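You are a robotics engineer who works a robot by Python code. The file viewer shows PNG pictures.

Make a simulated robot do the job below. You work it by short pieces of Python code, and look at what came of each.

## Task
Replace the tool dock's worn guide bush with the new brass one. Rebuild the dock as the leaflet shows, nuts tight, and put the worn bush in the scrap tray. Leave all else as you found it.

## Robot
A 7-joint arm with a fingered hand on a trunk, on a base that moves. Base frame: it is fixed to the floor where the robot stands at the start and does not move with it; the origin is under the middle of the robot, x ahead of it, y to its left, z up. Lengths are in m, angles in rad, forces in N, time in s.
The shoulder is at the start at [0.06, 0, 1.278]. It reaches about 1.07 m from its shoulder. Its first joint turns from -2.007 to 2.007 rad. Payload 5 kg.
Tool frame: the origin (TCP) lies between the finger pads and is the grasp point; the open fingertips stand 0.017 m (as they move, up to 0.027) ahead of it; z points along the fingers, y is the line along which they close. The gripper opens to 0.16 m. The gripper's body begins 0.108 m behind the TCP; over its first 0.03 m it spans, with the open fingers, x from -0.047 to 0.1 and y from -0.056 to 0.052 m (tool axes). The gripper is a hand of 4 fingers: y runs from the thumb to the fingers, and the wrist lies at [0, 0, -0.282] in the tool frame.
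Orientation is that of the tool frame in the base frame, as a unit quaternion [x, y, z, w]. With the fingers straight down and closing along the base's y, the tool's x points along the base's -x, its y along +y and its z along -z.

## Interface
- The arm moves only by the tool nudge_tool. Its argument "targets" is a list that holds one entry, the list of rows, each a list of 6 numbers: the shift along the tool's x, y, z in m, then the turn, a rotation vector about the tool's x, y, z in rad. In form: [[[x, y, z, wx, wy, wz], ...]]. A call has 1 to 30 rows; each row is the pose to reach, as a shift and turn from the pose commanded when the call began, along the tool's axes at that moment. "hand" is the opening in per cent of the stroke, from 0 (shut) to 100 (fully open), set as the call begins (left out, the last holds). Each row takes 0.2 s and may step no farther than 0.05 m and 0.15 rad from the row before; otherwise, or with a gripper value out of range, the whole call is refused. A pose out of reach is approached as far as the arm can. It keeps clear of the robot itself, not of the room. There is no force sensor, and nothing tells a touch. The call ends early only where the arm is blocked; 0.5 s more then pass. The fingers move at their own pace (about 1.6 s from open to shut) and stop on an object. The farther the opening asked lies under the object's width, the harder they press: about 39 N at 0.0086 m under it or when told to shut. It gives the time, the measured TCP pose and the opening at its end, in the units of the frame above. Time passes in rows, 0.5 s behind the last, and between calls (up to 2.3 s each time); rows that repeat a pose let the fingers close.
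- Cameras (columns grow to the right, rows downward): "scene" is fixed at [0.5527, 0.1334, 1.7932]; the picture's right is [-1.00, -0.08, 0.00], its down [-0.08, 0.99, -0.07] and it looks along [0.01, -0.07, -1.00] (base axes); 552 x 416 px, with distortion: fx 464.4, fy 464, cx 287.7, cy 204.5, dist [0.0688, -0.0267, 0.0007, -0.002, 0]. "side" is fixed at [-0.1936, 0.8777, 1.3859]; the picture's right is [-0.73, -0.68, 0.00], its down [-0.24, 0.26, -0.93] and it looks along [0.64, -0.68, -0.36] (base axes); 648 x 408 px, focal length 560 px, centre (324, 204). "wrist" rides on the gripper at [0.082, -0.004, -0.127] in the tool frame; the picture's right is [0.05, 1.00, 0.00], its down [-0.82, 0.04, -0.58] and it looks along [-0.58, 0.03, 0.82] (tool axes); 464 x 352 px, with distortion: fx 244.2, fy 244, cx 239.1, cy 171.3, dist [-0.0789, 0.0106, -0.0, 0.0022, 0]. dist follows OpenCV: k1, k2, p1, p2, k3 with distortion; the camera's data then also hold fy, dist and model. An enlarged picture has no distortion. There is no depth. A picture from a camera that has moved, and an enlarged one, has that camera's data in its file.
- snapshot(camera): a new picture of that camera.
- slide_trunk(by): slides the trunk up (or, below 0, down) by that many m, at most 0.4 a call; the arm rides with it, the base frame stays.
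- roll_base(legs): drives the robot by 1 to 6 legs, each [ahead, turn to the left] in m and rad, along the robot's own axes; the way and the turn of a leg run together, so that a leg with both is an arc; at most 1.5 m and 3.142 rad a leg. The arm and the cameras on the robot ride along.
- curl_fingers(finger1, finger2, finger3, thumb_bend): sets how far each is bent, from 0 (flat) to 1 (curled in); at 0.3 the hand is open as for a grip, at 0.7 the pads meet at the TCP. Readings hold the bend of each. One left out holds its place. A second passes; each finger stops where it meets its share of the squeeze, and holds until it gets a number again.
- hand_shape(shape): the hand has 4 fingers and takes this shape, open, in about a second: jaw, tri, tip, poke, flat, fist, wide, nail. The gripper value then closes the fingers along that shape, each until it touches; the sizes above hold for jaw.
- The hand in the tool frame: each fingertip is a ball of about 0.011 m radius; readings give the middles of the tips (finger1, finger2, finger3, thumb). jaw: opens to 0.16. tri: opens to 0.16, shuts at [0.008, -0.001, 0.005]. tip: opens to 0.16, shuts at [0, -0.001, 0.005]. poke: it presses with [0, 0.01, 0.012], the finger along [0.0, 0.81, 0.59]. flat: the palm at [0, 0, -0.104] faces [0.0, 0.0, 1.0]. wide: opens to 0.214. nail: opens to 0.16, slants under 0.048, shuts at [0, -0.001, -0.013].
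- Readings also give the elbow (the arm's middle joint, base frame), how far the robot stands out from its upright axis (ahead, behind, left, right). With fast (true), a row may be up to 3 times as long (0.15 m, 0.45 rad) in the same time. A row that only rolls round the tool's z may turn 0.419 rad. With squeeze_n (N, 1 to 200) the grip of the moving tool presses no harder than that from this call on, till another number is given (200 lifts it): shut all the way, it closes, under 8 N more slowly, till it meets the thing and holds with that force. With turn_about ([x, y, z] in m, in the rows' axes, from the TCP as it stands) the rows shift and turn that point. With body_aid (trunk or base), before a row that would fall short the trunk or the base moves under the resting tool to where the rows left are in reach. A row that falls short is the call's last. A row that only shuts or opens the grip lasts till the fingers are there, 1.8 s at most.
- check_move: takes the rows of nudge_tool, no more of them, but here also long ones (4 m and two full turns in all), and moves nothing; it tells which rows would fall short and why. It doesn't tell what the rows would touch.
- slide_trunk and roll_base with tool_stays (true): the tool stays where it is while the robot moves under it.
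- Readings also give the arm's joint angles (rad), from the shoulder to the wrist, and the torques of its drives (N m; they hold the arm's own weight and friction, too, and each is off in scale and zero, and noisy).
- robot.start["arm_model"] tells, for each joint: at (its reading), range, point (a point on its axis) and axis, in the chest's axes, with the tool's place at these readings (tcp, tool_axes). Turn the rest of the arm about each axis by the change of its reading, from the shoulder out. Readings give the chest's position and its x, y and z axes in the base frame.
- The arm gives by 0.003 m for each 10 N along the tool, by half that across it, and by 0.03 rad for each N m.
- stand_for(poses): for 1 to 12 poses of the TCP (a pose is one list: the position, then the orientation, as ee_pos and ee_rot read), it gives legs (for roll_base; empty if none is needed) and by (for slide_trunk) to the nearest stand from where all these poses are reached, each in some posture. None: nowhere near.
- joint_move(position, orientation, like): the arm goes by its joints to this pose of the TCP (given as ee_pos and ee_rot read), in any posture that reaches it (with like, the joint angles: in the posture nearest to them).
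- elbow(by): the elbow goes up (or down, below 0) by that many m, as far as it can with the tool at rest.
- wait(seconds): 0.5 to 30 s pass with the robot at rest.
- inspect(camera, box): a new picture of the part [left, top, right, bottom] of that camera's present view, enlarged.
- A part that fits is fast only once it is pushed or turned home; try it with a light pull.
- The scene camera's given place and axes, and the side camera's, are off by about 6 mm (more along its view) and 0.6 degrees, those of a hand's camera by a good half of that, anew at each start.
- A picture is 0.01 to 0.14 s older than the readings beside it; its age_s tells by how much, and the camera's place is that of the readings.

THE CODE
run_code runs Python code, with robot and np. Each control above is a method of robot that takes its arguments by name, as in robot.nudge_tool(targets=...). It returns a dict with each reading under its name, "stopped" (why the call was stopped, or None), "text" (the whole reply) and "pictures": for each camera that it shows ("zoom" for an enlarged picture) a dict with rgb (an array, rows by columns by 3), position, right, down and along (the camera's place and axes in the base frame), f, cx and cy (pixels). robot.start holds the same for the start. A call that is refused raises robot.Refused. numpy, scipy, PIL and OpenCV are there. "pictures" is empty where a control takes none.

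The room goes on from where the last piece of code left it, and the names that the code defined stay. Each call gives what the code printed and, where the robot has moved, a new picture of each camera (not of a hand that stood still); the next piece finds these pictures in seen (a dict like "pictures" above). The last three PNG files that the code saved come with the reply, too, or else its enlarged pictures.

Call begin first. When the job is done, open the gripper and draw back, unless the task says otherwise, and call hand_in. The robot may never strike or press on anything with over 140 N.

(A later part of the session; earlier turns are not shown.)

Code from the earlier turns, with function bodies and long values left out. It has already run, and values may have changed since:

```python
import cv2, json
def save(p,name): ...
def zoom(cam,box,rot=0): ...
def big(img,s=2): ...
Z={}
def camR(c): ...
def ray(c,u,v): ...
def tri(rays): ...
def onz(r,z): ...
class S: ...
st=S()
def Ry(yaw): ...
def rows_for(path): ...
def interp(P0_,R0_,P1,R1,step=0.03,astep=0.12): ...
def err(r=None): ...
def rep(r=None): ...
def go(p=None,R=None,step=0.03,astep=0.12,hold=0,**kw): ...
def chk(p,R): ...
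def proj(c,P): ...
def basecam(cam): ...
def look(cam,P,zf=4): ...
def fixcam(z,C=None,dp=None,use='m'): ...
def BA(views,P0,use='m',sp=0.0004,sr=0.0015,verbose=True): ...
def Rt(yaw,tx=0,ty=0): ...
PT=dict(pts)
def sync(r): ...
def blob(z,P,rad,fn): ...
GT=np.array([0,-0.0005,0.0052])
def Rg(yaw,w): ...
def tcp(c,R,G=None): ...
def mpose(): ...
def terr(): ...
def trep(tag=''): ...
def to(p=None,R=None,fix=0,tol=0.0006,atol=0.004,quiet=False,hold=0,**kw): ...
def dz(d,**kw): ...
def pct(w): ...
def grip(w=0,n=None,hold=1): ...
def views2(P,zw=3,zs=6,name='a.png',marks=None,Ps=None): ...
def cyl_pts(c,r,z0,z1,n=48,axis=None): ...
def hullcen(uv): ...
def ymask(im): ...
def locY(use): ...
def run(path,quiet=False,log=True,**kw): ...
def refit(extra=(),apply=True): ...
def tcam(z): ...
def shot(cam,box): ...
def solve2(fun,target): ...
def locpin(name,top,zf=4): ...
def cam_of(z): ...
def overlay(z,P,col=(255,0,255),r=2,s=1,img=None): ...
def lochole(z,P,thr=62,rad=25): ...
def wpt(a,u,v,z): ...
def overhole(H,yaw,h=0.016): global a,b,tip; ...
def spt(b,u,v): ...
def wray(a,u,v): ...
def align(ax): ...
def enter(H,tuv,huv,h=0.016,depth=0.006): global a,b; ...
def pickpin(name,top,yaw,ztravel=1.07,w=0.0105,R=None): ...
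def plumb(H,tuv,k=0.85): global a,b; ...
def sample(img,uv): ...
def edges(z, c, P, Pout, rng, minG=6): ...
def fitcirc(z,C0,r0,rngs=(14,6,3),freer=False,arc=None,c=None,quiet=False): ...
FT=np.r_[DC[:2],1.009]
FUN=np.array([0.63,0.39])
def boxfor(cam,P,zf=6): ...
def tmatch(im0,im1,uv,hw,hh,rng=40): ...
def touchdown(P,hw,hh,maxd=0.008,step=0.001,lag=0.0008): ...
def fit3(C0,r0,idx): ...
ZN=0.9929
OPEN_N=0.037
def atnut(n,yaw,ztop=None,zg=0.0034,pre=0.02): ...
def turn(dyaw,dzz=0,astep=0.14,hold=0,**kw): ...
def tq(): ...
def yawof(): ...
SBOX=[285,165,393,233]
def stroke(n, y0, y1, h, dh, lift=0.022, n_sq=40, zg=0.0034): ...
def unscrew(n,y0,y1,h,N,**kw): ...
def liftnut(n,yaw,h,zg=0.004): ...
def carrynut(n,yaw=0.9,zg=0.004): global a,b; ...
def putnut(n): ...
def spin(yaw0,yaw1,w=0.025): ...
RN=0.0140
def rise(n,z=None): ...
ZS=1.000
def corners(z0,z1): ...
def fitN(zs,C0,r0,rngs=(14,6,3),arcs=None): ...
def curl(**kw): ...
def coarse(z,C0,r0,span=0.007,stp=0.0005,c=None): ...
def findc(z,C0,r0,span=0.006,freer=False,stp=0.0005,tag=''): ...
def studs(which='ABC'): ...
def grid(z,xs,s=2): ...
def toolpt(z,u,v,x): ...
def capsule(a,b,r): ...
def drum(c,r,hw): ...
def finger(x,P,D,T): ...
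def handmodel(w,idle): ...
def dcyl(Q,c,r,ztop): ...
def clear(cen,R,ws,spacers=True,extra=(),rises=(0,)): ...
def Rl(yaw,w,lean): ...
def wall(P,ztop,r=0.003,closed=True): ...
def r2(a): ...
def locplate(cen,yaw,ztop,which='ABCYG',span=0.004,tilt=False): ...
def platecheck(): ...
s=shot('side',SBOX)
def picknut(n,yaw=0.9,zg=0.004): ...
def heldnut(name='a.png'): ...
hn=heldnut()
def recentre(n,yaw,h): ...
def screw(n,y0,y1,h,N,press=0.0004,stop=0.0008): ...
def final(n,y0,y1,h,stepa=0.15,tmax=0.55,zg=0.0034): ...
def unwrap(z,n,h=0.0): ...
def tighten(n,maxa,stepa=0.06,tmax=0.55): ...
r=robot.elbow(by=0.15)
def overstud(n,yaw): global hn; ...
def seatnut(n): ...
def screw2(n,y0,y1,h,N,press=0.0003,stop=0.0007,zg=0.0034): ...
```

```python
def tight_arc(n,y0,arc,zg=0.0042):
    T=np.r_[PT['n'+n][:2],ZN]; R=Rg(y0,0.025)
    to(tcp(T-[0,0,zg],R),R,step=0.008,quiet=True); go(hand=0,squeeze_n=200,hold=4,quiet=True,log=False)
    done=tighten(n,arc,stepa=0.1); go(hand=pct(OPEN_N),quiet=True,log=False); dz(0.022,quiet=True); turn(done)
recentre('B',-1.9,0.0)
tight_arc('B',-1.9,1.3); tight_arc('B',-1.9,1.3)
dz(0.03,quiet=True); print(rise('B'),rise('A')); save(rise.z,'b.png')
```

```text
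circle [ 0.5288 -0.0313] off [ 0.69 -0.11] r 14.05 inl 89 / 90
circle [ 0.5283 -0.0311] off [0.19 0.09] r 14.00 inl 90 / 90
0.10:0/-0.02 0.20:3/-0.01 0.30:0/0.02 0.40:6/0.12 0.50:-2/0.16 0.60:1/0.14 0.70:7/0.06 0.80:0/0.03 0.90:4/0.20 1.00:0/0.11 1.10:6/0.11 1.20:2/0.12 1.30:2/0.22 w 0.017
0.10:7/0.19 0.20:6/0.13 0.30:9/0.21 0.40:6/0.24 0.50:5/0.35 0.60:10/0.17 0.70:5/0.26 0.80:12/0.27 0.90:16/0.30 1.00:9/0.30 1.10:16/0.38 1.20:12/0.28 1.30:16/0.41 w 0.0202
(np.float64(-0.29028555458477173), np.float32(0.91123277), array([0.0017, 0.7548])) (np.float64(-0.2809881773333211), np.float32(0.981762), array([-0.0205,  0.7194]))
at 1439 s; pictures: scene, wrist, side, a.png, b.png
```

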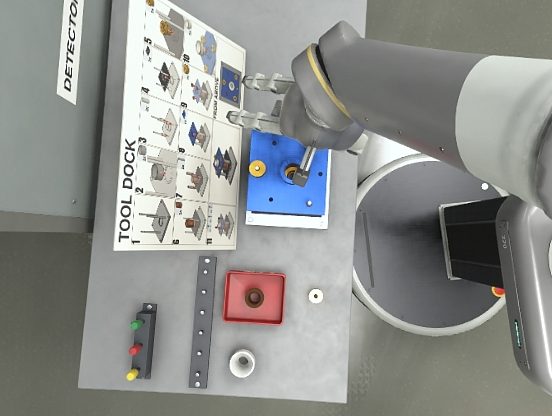

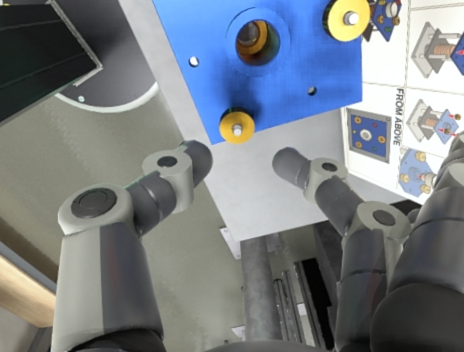

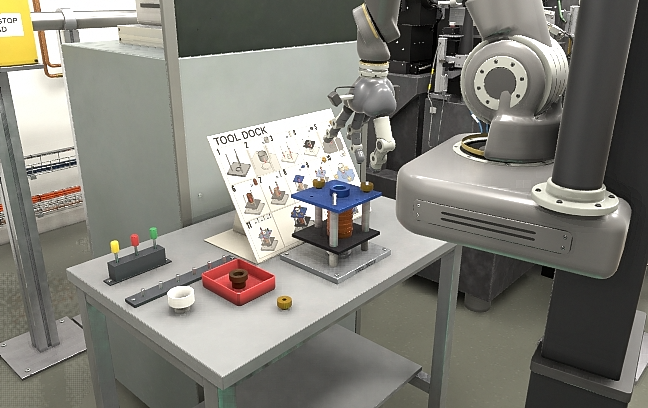

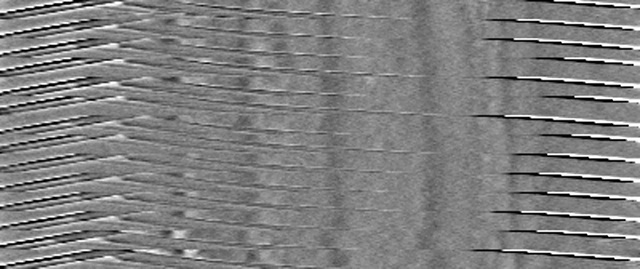

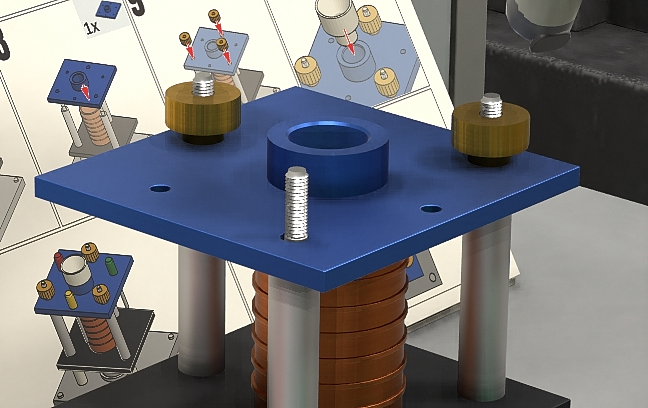

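```python
dz(0.05,quiet=True); st.bP[:]=0
turn(1.4); turn(1.4); trep()
print(st.last['joint angles'] if 'joint angles' in st.last else st.last.keys())
s=shot('side'); t=shot('scene')
save(np.hstack([cv2.resize(s['rgb'],(660,416)),t['rgb']]),'a.png')
```

```text
t1445 tgt [ 0.5279 -0.031   1.0959] e [ 0.4  3.8 -0.7] r [-3 -1  5] bias [0. 0. 0.] w 0.0385 j7 -3.012
[0.915, 0.26, 0.36, 2.168, -0.354, 0.902, -3.012]
Traceback (most recent call last):
  File "code114", line 4, in <module>
    s=shot('side'); t=shot('scene')
TypeError: shot() missing 1 required positional argument: 'box'
at 1445 s; pictures: scene, wrist, side
```

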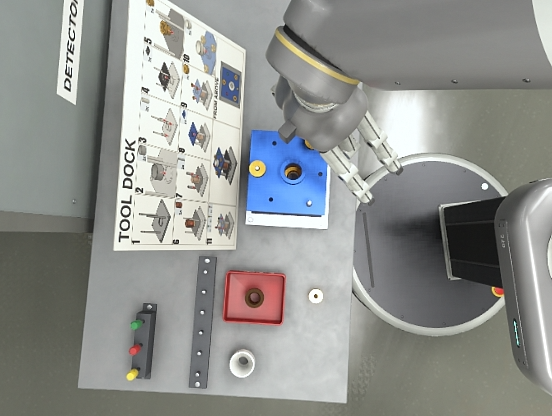

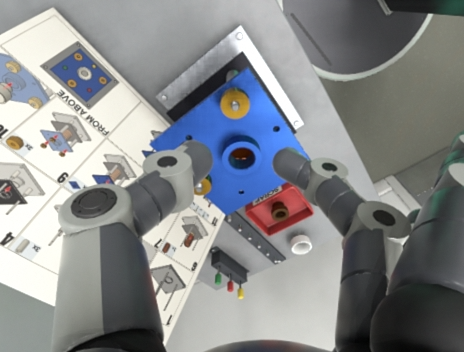

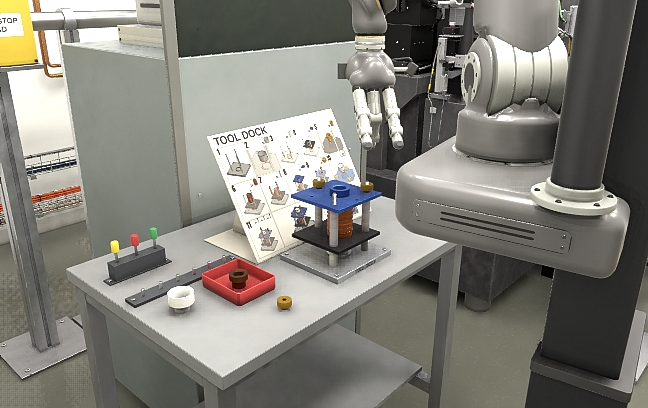

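```python
picknut('B',zg=0.0045)
save(fitcirc.img,'a.png')
```

```text
nut off [-0.34 -1.14] r 14.07 inl 1.00
nut off [-1.96 -0.97] r 13.88 inl 0.98
grip t1454 tgt [0.4948 0.2511 0.8387] e [-0.1  0.9  1. ] r [-4 -8  0] bias [-2.3 -2.1  0. ] w 0.0266 j7 -1.679
  tips [-0.0005, 0.0206, 0.0054] [-0.0008, -0.0237, 0.0038]
held off [0.41 0.33] r 13.92 inl 0.66
at 1457 s; pictures: scene, wrist, side, a.png
```

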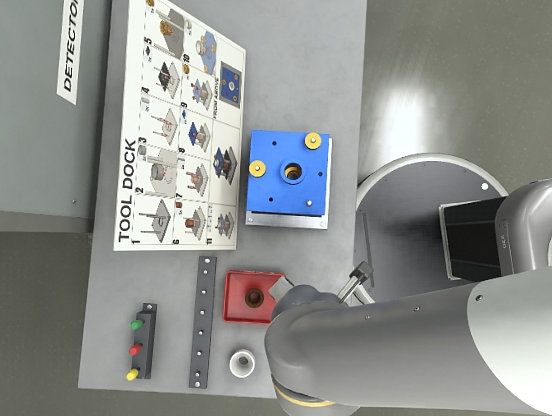

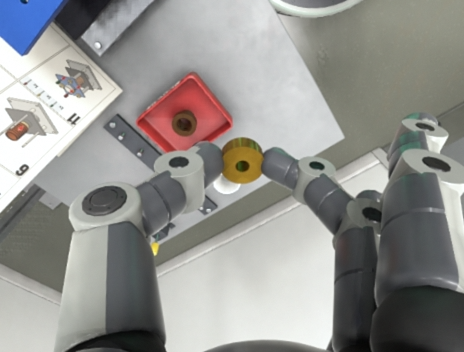

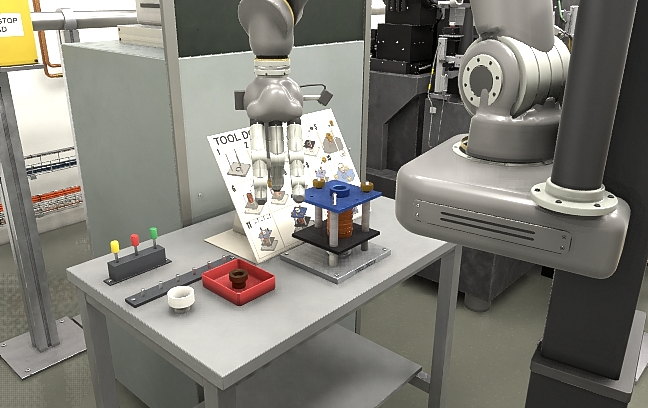

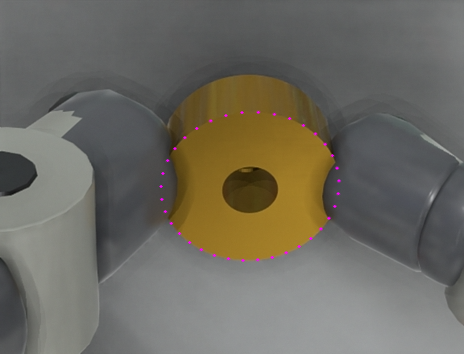

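```python
overstud('C',0.0)
print(hn)
```

```text
held off [1.64 0.02] r 14.09 inl 0.73
by size: top minus grip centre [ 1.07 -0.06  3.85]
stud off [-0.41 -2.82] r 3.00 inl 1.00
 t1462 tgt [0.5254 0.0769 1.0244] e [1.1 0.6 0.7] r [-1  0  0] bias [-0.4 -2.8  0.8] w 0.0257 j7 -1.794
[ 0.0011 -0.0001  0.0038]
at 1462 s; pictures: scene, wrist, side, a.png
```

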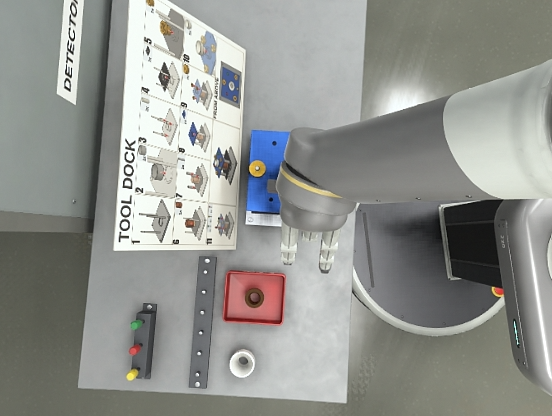

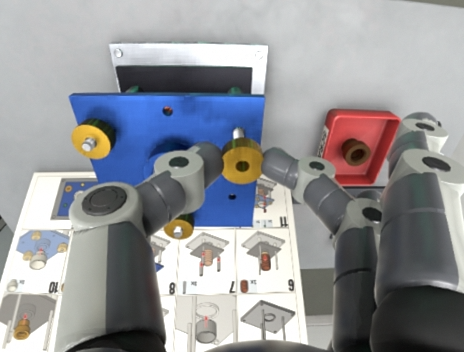

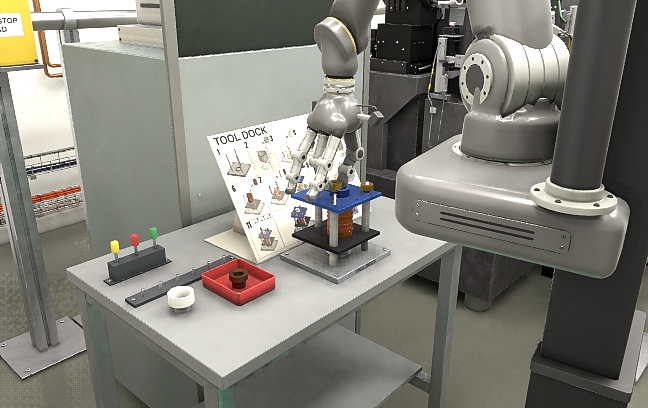

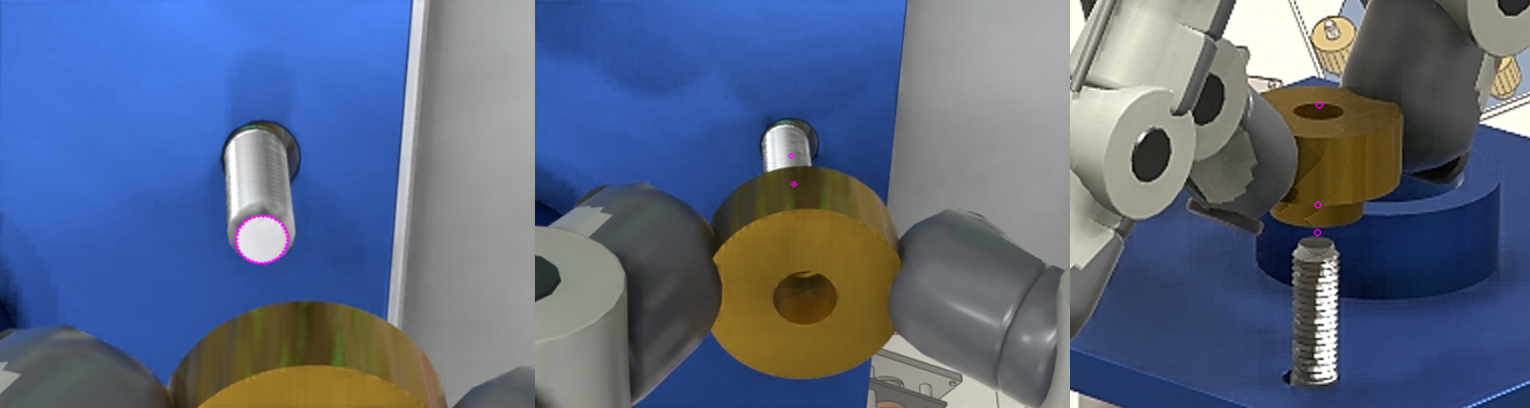

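```python
st.bP[1]-=0.0005
seatnut('C')
```

```text
ez -0.1 held off [-0.01  0.  ] r 14.00 inl 0.76
ez -0.4 held off [-0.01  0.  ] r 14.00 inl 0.76
ez 0.0 held off [-0.01  0.  ] r 14.01 inl 0.74
ez 0.0 held off [-0.01  0.01] r 14.01 inl 0.77
ez -1.5 held off [-0.01  0.  ] r 14.01 inl 0.77
at 1467 s; pictures: scene, wrist, side, b.png
```

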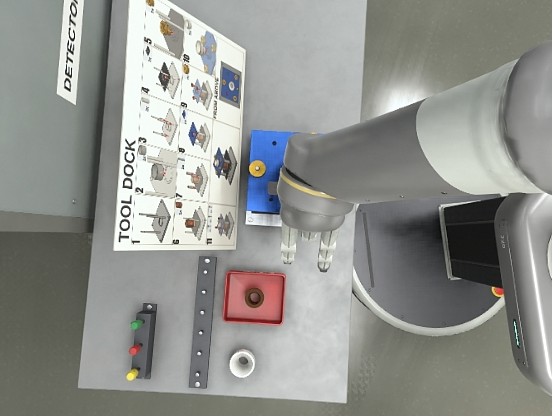

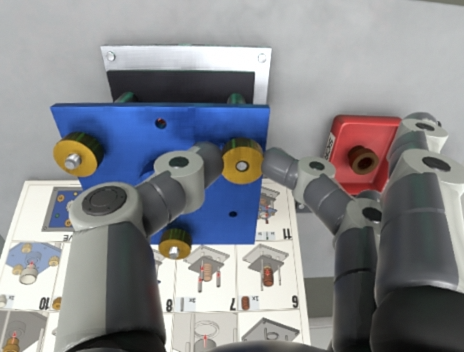

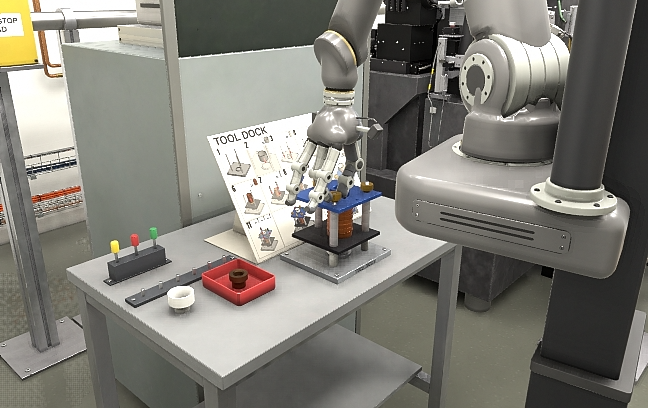

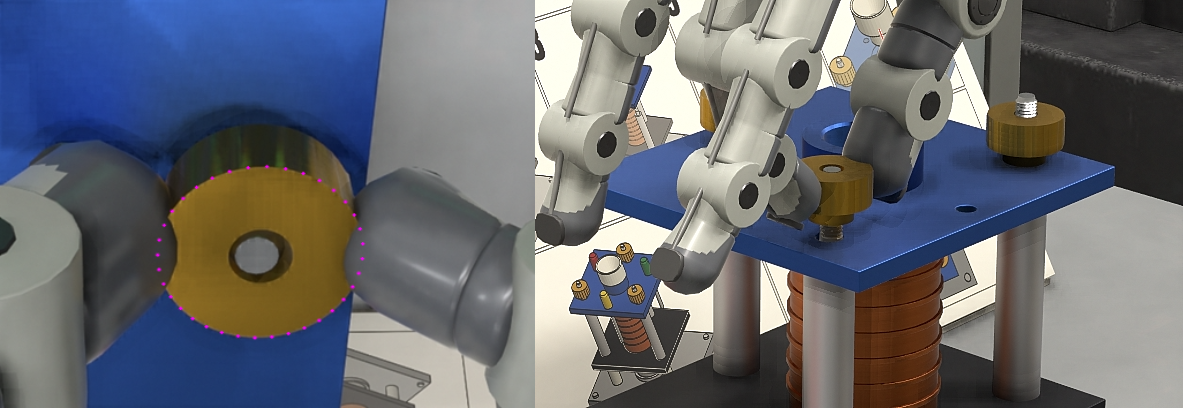

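```python
dz(-0.003,step=0.0015); grip(OPEN_N); dz(0.022,quiet=True); st.bP[2]=0
turn(-1.3); print(rise('C'))
save(rise.z['rgb'],'a.png')
```

```text
t1467 tgt [0.5254 0.0775 0.9979] e [ 1.3 -0.5  1.1] r [-1  0  0] bias [-0.4 -3.3  0.8] w 0.0257 j7 -1.744
grip t1469 tgt [0.5254 0.0775 0.9979] e [ 1.   0.1 -0.8] r [-1  0  0] bias [-0.4 -3.3  0.8] w 0.037 j7 -1.744
  tips [0.0002, 0.0284, 0.0062] [0.0001, -0.0312, 0.0041]
(np.float64(4.900751150298896), np.float32(0.9800248), array([  0.0902, -13.4407]))
at 1472 s; pictures: scene, wrist, side, a.png
```

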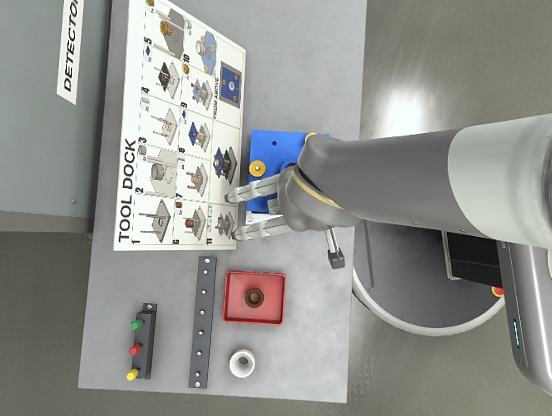

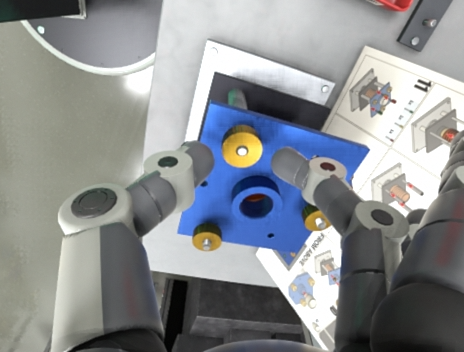

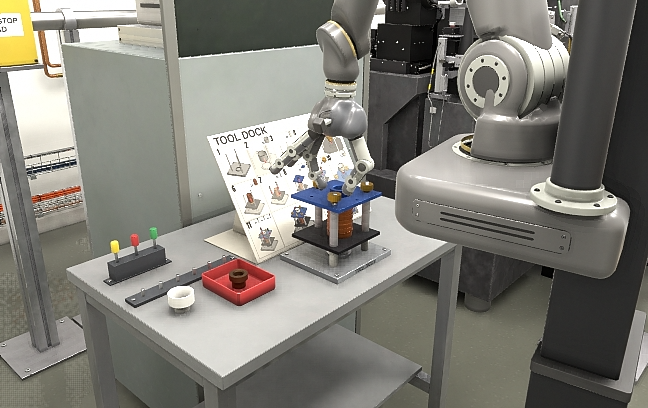

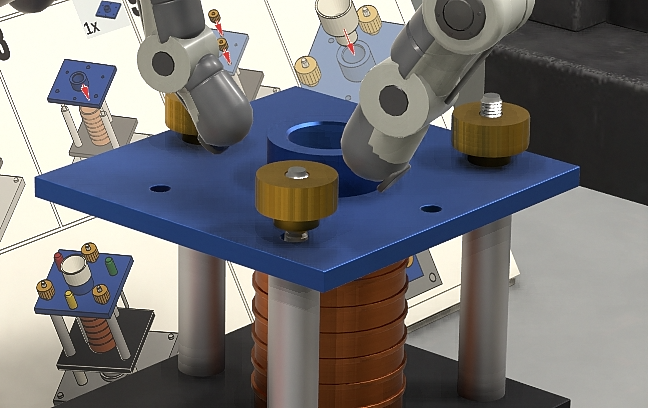

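```python
turn(1.3); recentre('C',0.0,0.0049)
h=screw2('C',0.0,-1.3,0.0049,6)
save(rise.z['rgb'],'a.png')
```

```text
circle [0.5273 0.0766] off [ 0.85 -0.03] r 14.08 inl 86 / 90
circle [0.5274 0.0762] off [ 0.9  -0.39] r 14.00 inl 82 / 90
w 0.0216 e [ 1.9 -1.8 -0.2] rz 0 tq 0.05 rise 4.78 q 0.98
w 0.0234 e [ 0.2 -1.  -0.3] rz 0 tq 0.08 rise 4.58 q 0.98
w 0.0225 e [ 0.9 -1.8 -0.7] rz 3 tq -0.09 rise 4.33 q 0.98
w 0.0230 e [ 0.8 -2.  -1.1] rz 2 tq 0.13 rise 4.07 q 0.98
w 0.0237 e [-0.   0.2 -0.6] rz -5 tq 0.05 rise 3.74 q 0.98
w 0.0226 e [ 1.4 -2.4 -1.2] rz 0 tq 0.05 rise 3.50 q 0.98
at 1537 s; pictures: scene, wrist, side, a.png
```

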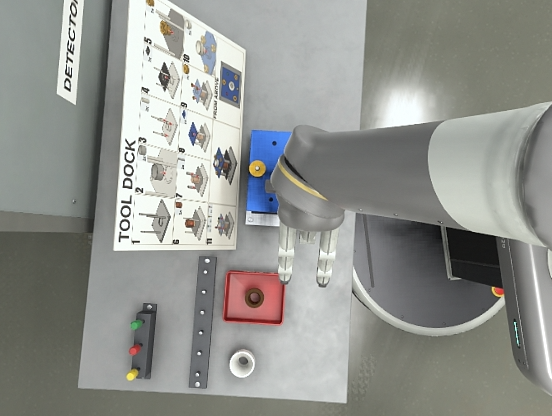

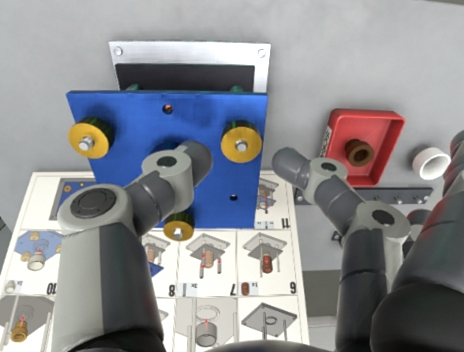

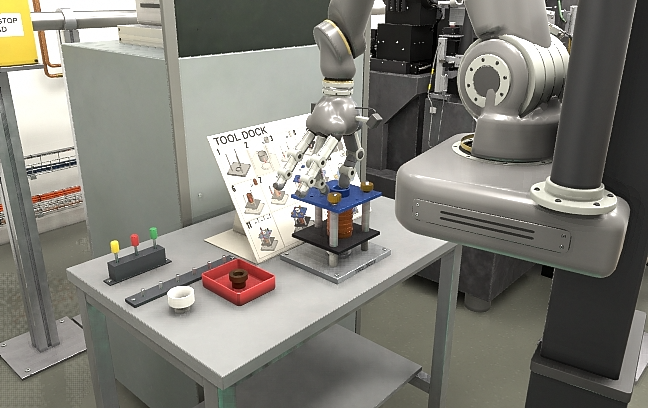

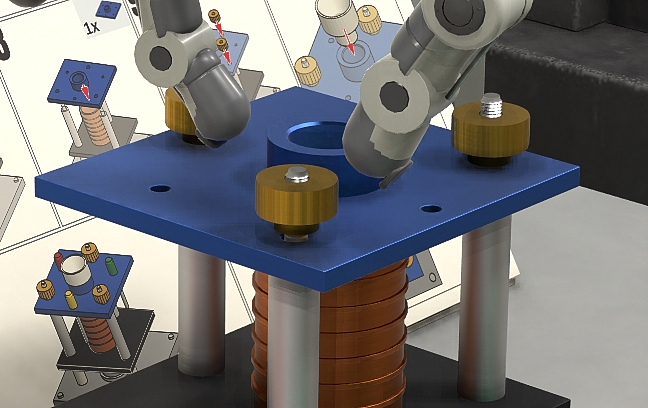

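```python
recentre('C',0.0,h)
h=screw2('C',0.0,-1.3,h,6)
recentre('C',0.0,h)
h=screw2('C',0.0,-1.3,h,7,stop=0.0004)
save(rise.z['rgb'],'a.png')
```

```text
circle [0.525  0.0768] off [-1.47  0.14] r 14.06 inl 88 / 90
circle [0.5259 0.076 ] off [-0.54 -0.57] r 14.00 inl 85 / 90
w 0.0225 e [ 0.1 -0.7  0. ] rz -5 tq 0.04 rise 3.26 q 0.98
w 0.0236 e [ 0.4  0.6 -0.9] rz -7 tq 0.01 rise 2.99 q 0.98
w 0.0230 e [ 0.2  0.2 -0.2] rz -3 tq 0.01 rise 2.76 q 0.98
w 0.0218 e [-1.1 -0.5 -0.3] rz -3 tq 0.08 rise 2.46 q 0.98
w 0.0232 e [0.4 1.5 0.3] rz 0 tq -0.01 rise 2.19 q 0.99
w 0.0235 e [-0.8  0.7 -1.9] rz -3 tq 0.08 rise 2.02 q 0.98
circle [0.5267 0.0769] off [0.18 0.28] r 14.05 inl 88 / 90
circle [0.526  0.0766] off [-0.48 -0.02] r 14.00 inl 89 / 90
w 0.0210 e [-1.2  0.4  0. ] rz 3 tq 0.18 rise 1.72 q 0.98
w 0.0246 e [-0.7  0.9 -0.7] rz 3 tq 0.02 rise 1.46 q 0.99
w 0.0220 e [-0.3  0.3  0.4] rz 0 tq 0.00 rise 1.18 q 0.98
w 0.0229 e [-1.   0.3 -0.8] rz 0 tq 0.03 rise 0.94 q 0.99
w 0.0240 e [0.3 0.1 0.3] rz -3 tq -0.11 rise 0.71 q 0.99
w 0.0221 e [-0.3  0.  -0.6] rz 3 tq -0.05 rise 0.43 q 0.98
w 0.0214 e [1.3 2.  1. ] rz 0 tq 0.03 rise 0.11 q 0.99
at 1677 s; pictures: scene, wrist, side, a.png
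```

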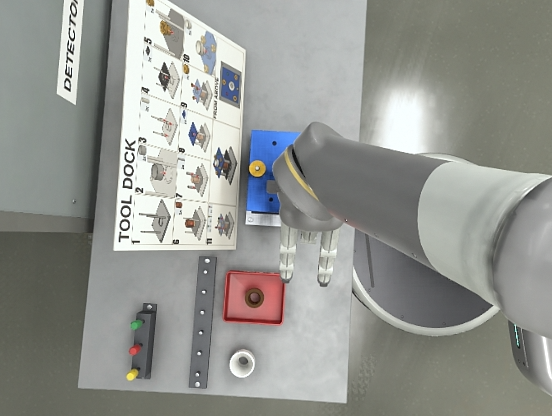

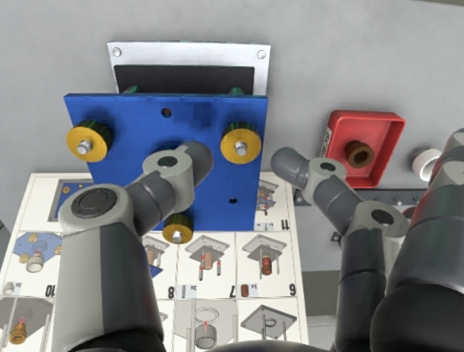

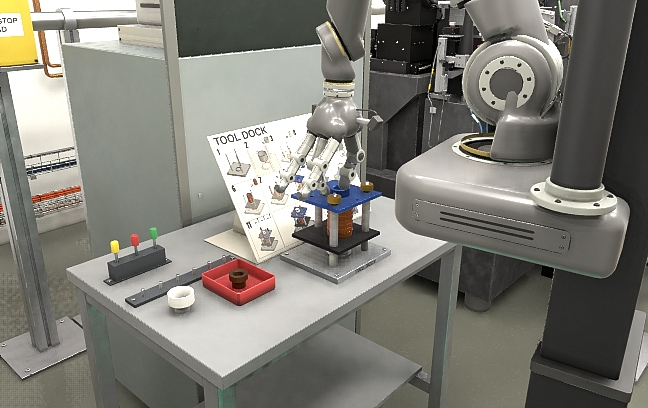

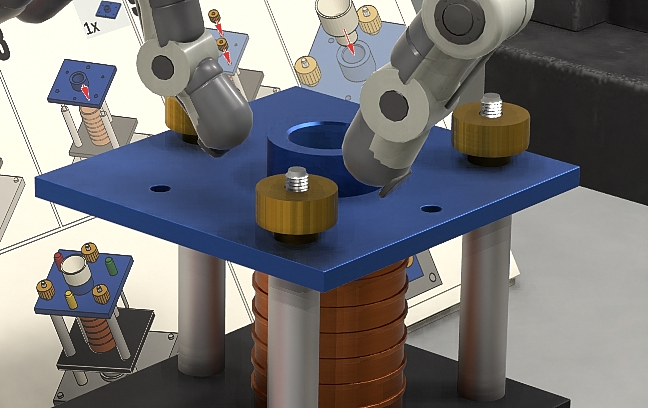

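```python
r=robot.elbow(by=0.15); st.last=r; print(r['joint angles'], r['elbow'] if 'elbow' in r else '')
to(quiet=False)
recentre('C',0.0,0.0001)
tight_arc('C',0.0,1.3)
turn(-1.3); print(rise('C')); turn(1.3)
save(rise.z['rgb'],'a.png')
```

```text
[0.169, 0.349, -0.206, 2.323, 0.089, 0.574, -2.107] [0.315, 0.1269, 1.6285]
 t1679 tgt [0.5265 0.0769 1.0166] e [ 0.5  0.2 -0.2] r [-3 -2  0] bias [-1.  -3.9  0. ] w 0.0371 j7 -2.107
circle [0.5264 0.076 ] off [-0.13 -0.62] r 13.98 inl 87 / 90
circle [0.5262 0.077 ] off [-0.31  0.36] r 14.00 inl 87 / 90
0.10:1/0.11 0.20:-2/0.08 0.30:0/-0.04 0.40:1/0.16 0.50:-1/0.06 0.60:3/0.12 0.70:3/0.07 0.80:-1/0.18 0.90:0/0.12 1.00:1/0.09 1.10:1/0.08 1.20:0/0.24 1.30:4/0.06 w 0.0202
(np.float64(-0.10365305157574184), np.float32(0.9880409), array([-0.142 ,  0.2824]))
at 1701 s; pictures: scene, wrist, side, a.png
```

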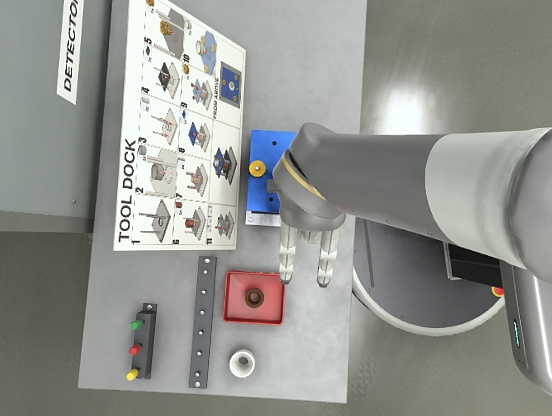

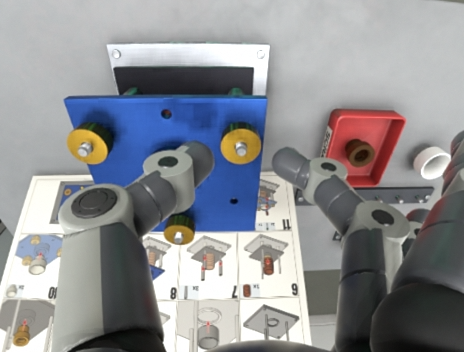

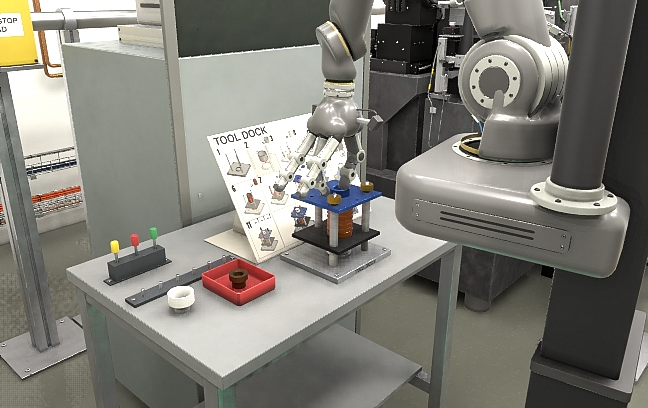

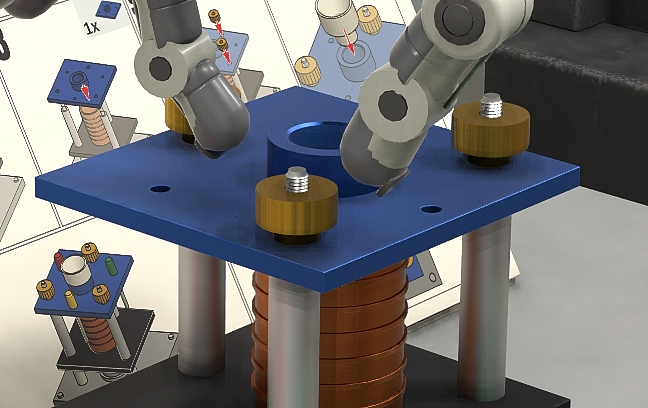

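```python
tight_arc('C',0.0,1.3)
turn(-1.3); print(rise('C'),rise('B',rise.z)); turn(1.3)
```

```text
0.10:5/0.05 0.20:0/0.20 0.30:2/0.10 0.40:3/0.08 0.50:4/0.17 0.60:0/0.23 0.70:5/0.12 0.80:2/0.15 0.90:11/-0.03 1.00:10/0.19 1.10:6/0.03 1.20:3/0.09 1.30:4/0.19 w 0.0231
(np.float64(-0.25420588848410053), np.float32(0.98762614), array([-0.0347,  0.6968])) (np.float64(-0.3031941498989505), np.float32(0.91337323), array([0.0204, 0.789 ]))
at 1721 s; pictures: scene, wrist, side, a.png
```

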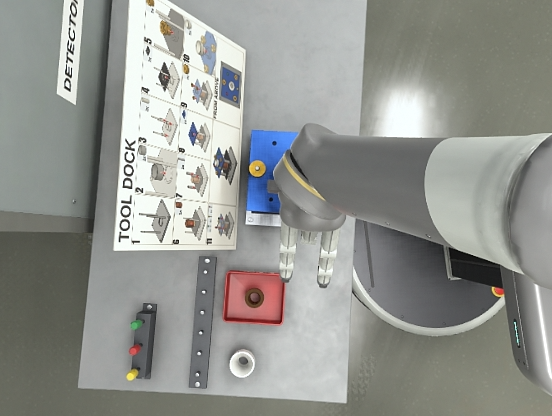

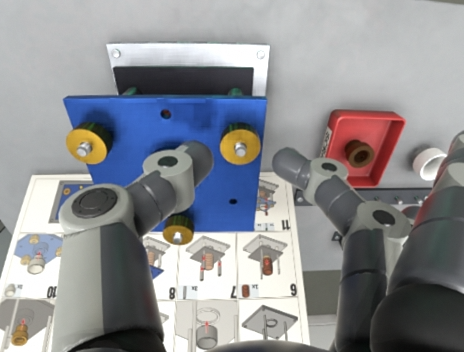

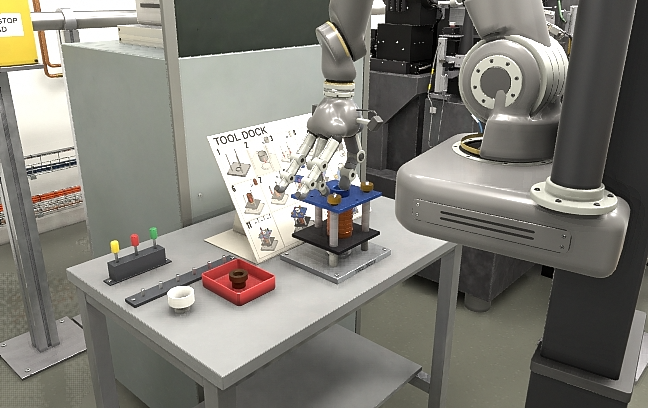

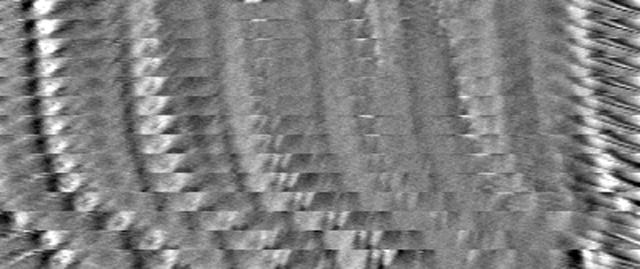

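```python
turn(-0.4); recentre('C',-0.4,-0.0002)
T=np.r_[PT['nC'][:2],ZN]; R=Rg(-0.4,0.025)
to(tcp(T-[0,0,0.0046],R),R,step=0.008,quiet=True); go(hand=0,squeeze_n=200,hold=4,quiet=True,log=False); trep(); print(st.last['fingertips'], st.last['joint torques'])
z=look('wrist',T,4); s=shot('side',SBOX)
save(np.hstack([cv2.resize(z['rgb'],(535,408)),s['rgb']]),'b.png')
done=tighten('C',0.7,stepa=0.07)
```

```text
circle [0.5271 0.0763] off [ 0.61 -0.31] r 14.02 inl 90 / 90
circle [0.5265 0.0774] off [0.03 0.74] r 14.00 inl 90 / 90
 t1728 tgt [0.5266 0.0769 0.9935] e [-0.3 -0.2 -0.3] r [-1 -3 -1] bias [-0.5 -4.1  0. ] w 0.0182 j7 -1.874
[[0.0303, 0.1058, -0.0007], [0.0001, 0.0174, 0.004], [-0.0303, 0.1065, -0.0003], [-0.0001, -0.0186, 0.0029]] [-1.34, -18.86, -0.86, -6.26, 0.14, 0.05, -0.02]
0.07:7/0.09 0.14:7/0.09 0.21:10/0.18 0.28:13/0.24 0.35:10/0.24 0.42:16/0.13 0.49:13/0.13 0.56:10/0.32 0.63:7/0.28 0.70:10/0.29 w 0.0182
at 1733 s; pictures: scene, wrist, side, b.png, a.png
```

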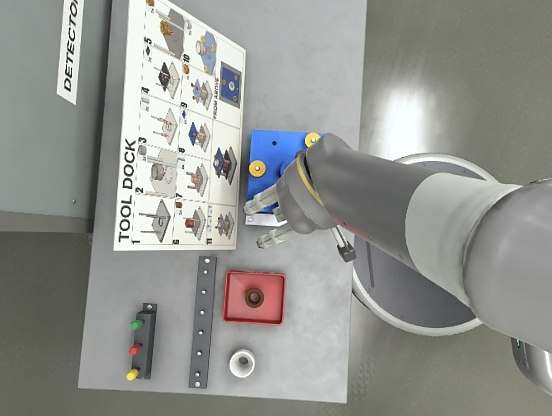

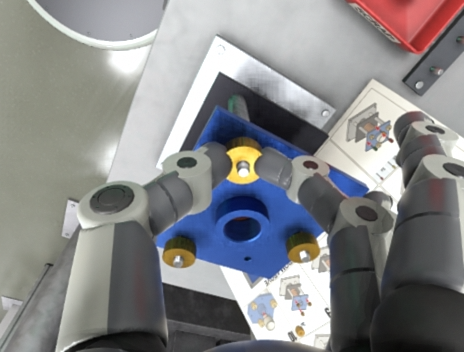

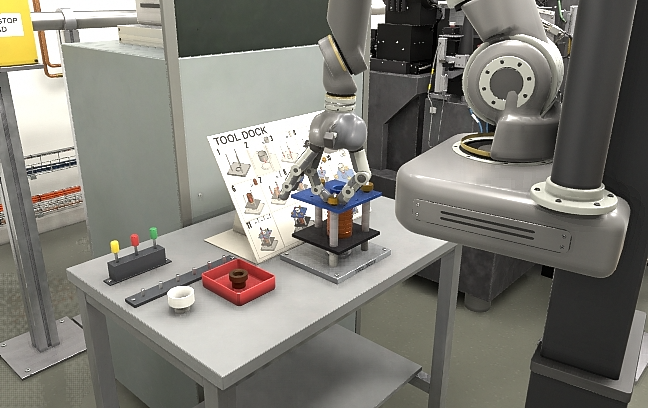

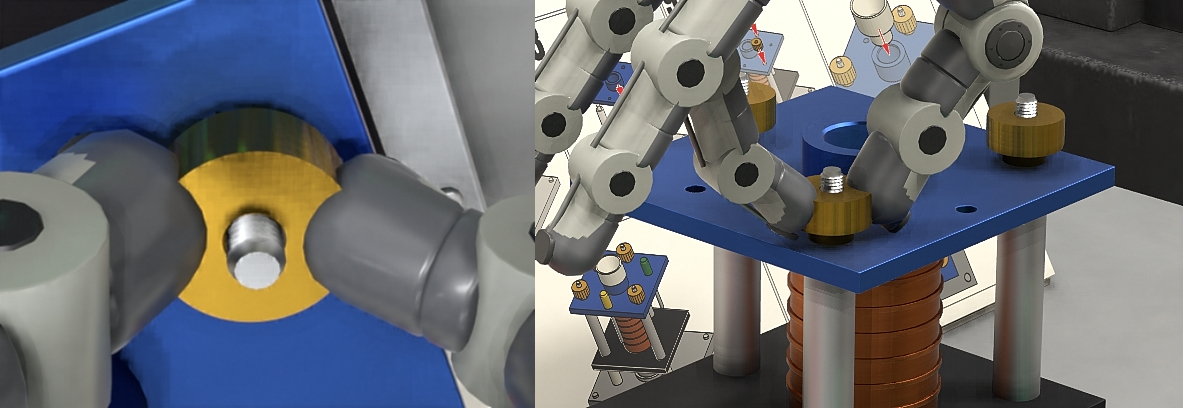

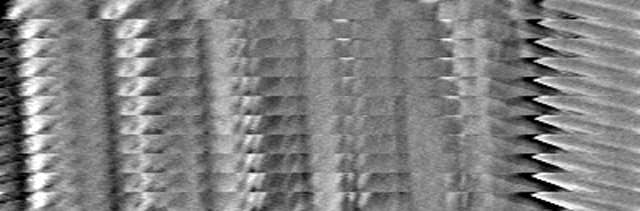

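```python
done=tighten('C',0.14,stepa=0.07)
go(hand=pct(OPEN_N),quiet=True,log=False); dz(0.022,quiet=True); dz(0.05,quiet=True)
print(rise('C'),rise('B',rise.z),rise('A',rise.z))
save(np.hstack([Z['side0']['rgb'],rise.z['rgb']]),'b.png')
print(FT,FUN,GT)
```

```text
0.07:9/0.19 0.14:14/0.23 w 0.0182
(np.float64(-0.2983565086354042), np.float32(0.99472946), array([-0.0773,  0.8173])) (np.float64(-0.2791378683351438), np.float32(0.91244715), array([0.0167, 0.7263])) (np.float64(-0.2739073973986309), np.float32(0.9826958), array([0.0371, 0.7014]))
[0.5583 0.0232 1.011 ] [0.63 0.39] [ 0.     -0.0005  0.0052]
at 1737 s; pictures: scene, wrist, side, a.png, b.png
```

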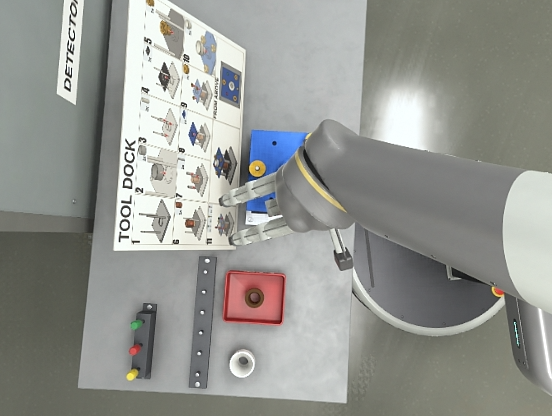

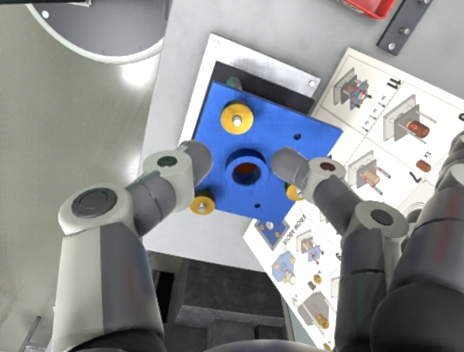

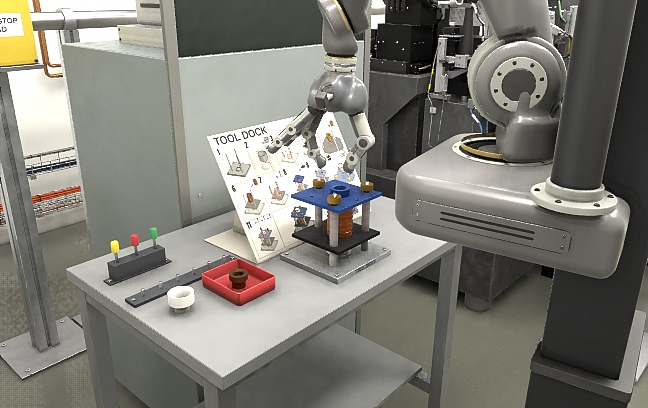

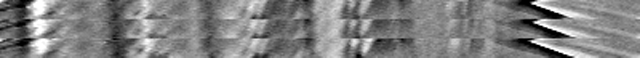

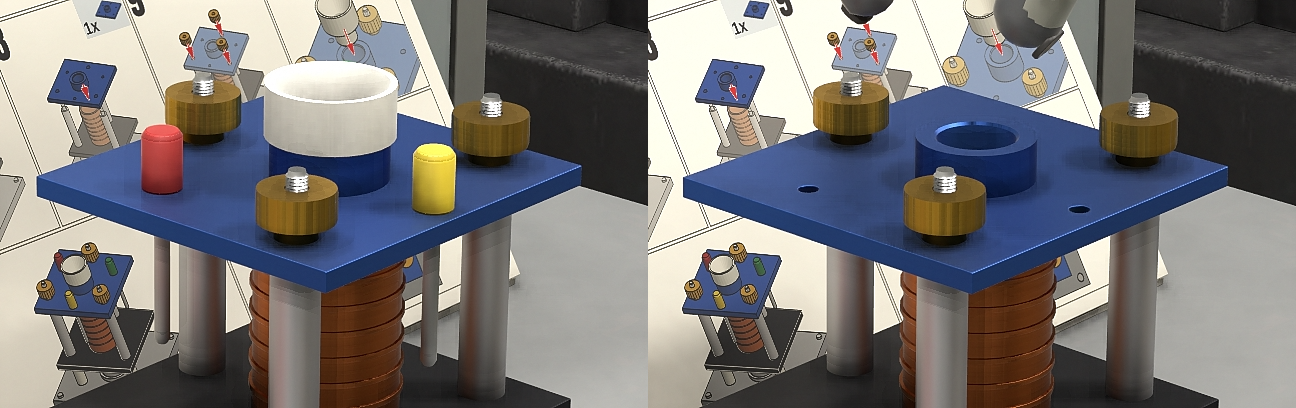

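```python
st.bP[:]=0
dz(0.02,quiet=True); turn(1.24)
r=robot.elbow(by=0.15); st.last=r
RF=Rg(0,0.045); TF=np.r_[FUN,0.8575]
to(tcp(np.r_[FUN,1.09],RF),RF,hand=pct(0.062),quiet=True)
to(tcp(TF+[0,0,0.03],RF))
z=look('wrist',TF,3); d=findc(z,TF,0.024,span=0.006,freer=True,tag='funnel'); s=look('side',TF,5)
save(np.hstack([cv2.resize(fitcirc.img,(535,408)),s['rgb']]),'a.png')
```

```text
t1745 tgt [0.63   0.3903 0.8927] e [0.8 5.6 0.6] r [ 0  6 -2] bias [0. 0. 0.] w 0.0609 j7 -1.59
funnel off [-0.19 -3.61] r 24.08 inl 0.99
at 1745 s; pictures: scene, wrist, side, a.png
```

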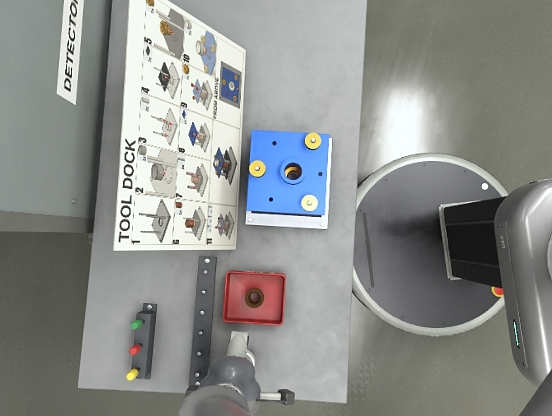

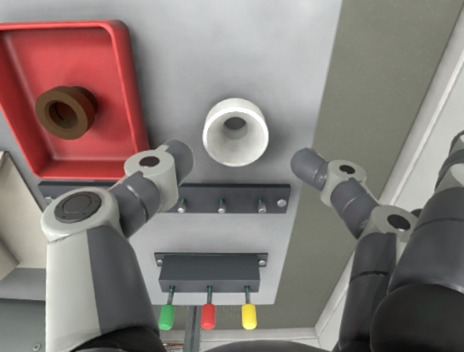

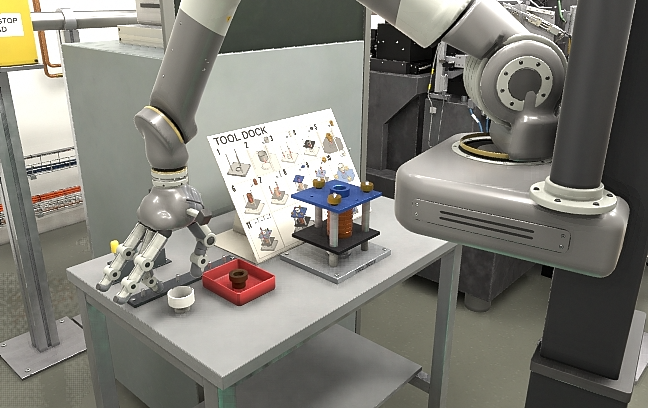

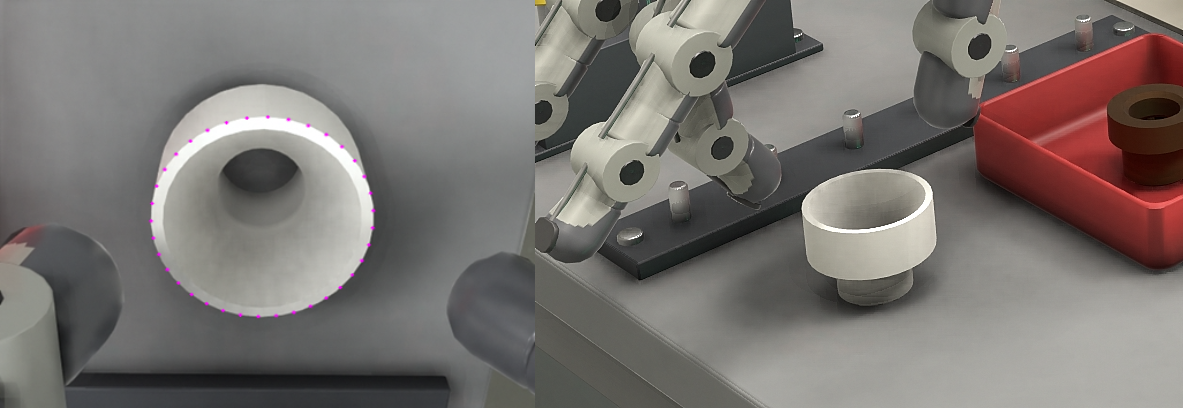

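```python
st.bP[:2]+=d
to(tcp(TF+[0,0,0.008],RF),step=0.012,quiet=True)
z=look('wrist',TF,3); d=findc(z,TF,0.024,span=0.003,freer=True,tag='funnel'); st.bP[:2]+=d
to(tcp(TF-[0,0,0.0105],RF),step=0.007)
z=look('wrist',TF,3); d=findc(z,TF,0.024,span=0.002,freer=True,tag='funnel')
if fitcirc.inl>0.7 and np.abs(d).max()>0.0004: st.bP[:2]+=d; to(quiet=True)
grip(0.044,6,hold=3)
dz(0.012,step=0.004)
z=look('wrist',TF+[0,0,0.012],3); d=findc(z,TF+[0,0,0.012],0.024,span=0.003,freer=True,tag='held'); s=look('side',TF,6)
save(np.hstack([cv2.resize(fitcirc.img,(535,408)),s['rgb']]),'a.png')
```

```text
funnel off [ 0.8  -0.17] r 24.05 inl 0.99
 t1747 tgt [0.63   0.3903 0.8522] e [0.  1.2 0.4] r [ 2  4 -2] bias [ 0.6 -3.8  0. ] w 0.0609 j7 -1.59
funnel off [-1.23 -0.39] r 23.98 inl 1.00
grip t1749 tgt [0.63   0.3903 0.8522] e [-0.5  0.4 -0.1] r [ 2  4 -2] bias [-0.6 -4.2  0. ] w 0.046 j7 -1.59
  tips [-0.0007, 0.0313, 0.0062] [-0.0006, -0.0348, 0.0049]
 t1750 tgt [0.63   0.3903 0.8642] e [-1.3  1.4  1.7] r [ 2  2 -2] bias [-0.6 -4.2  0. ] w 0.046 j7 -1.587
held off [ 0.27 -0.03] r 23.98 inl 1.00
at 1750 s; pictures: scene, wrist, side, a.png
```

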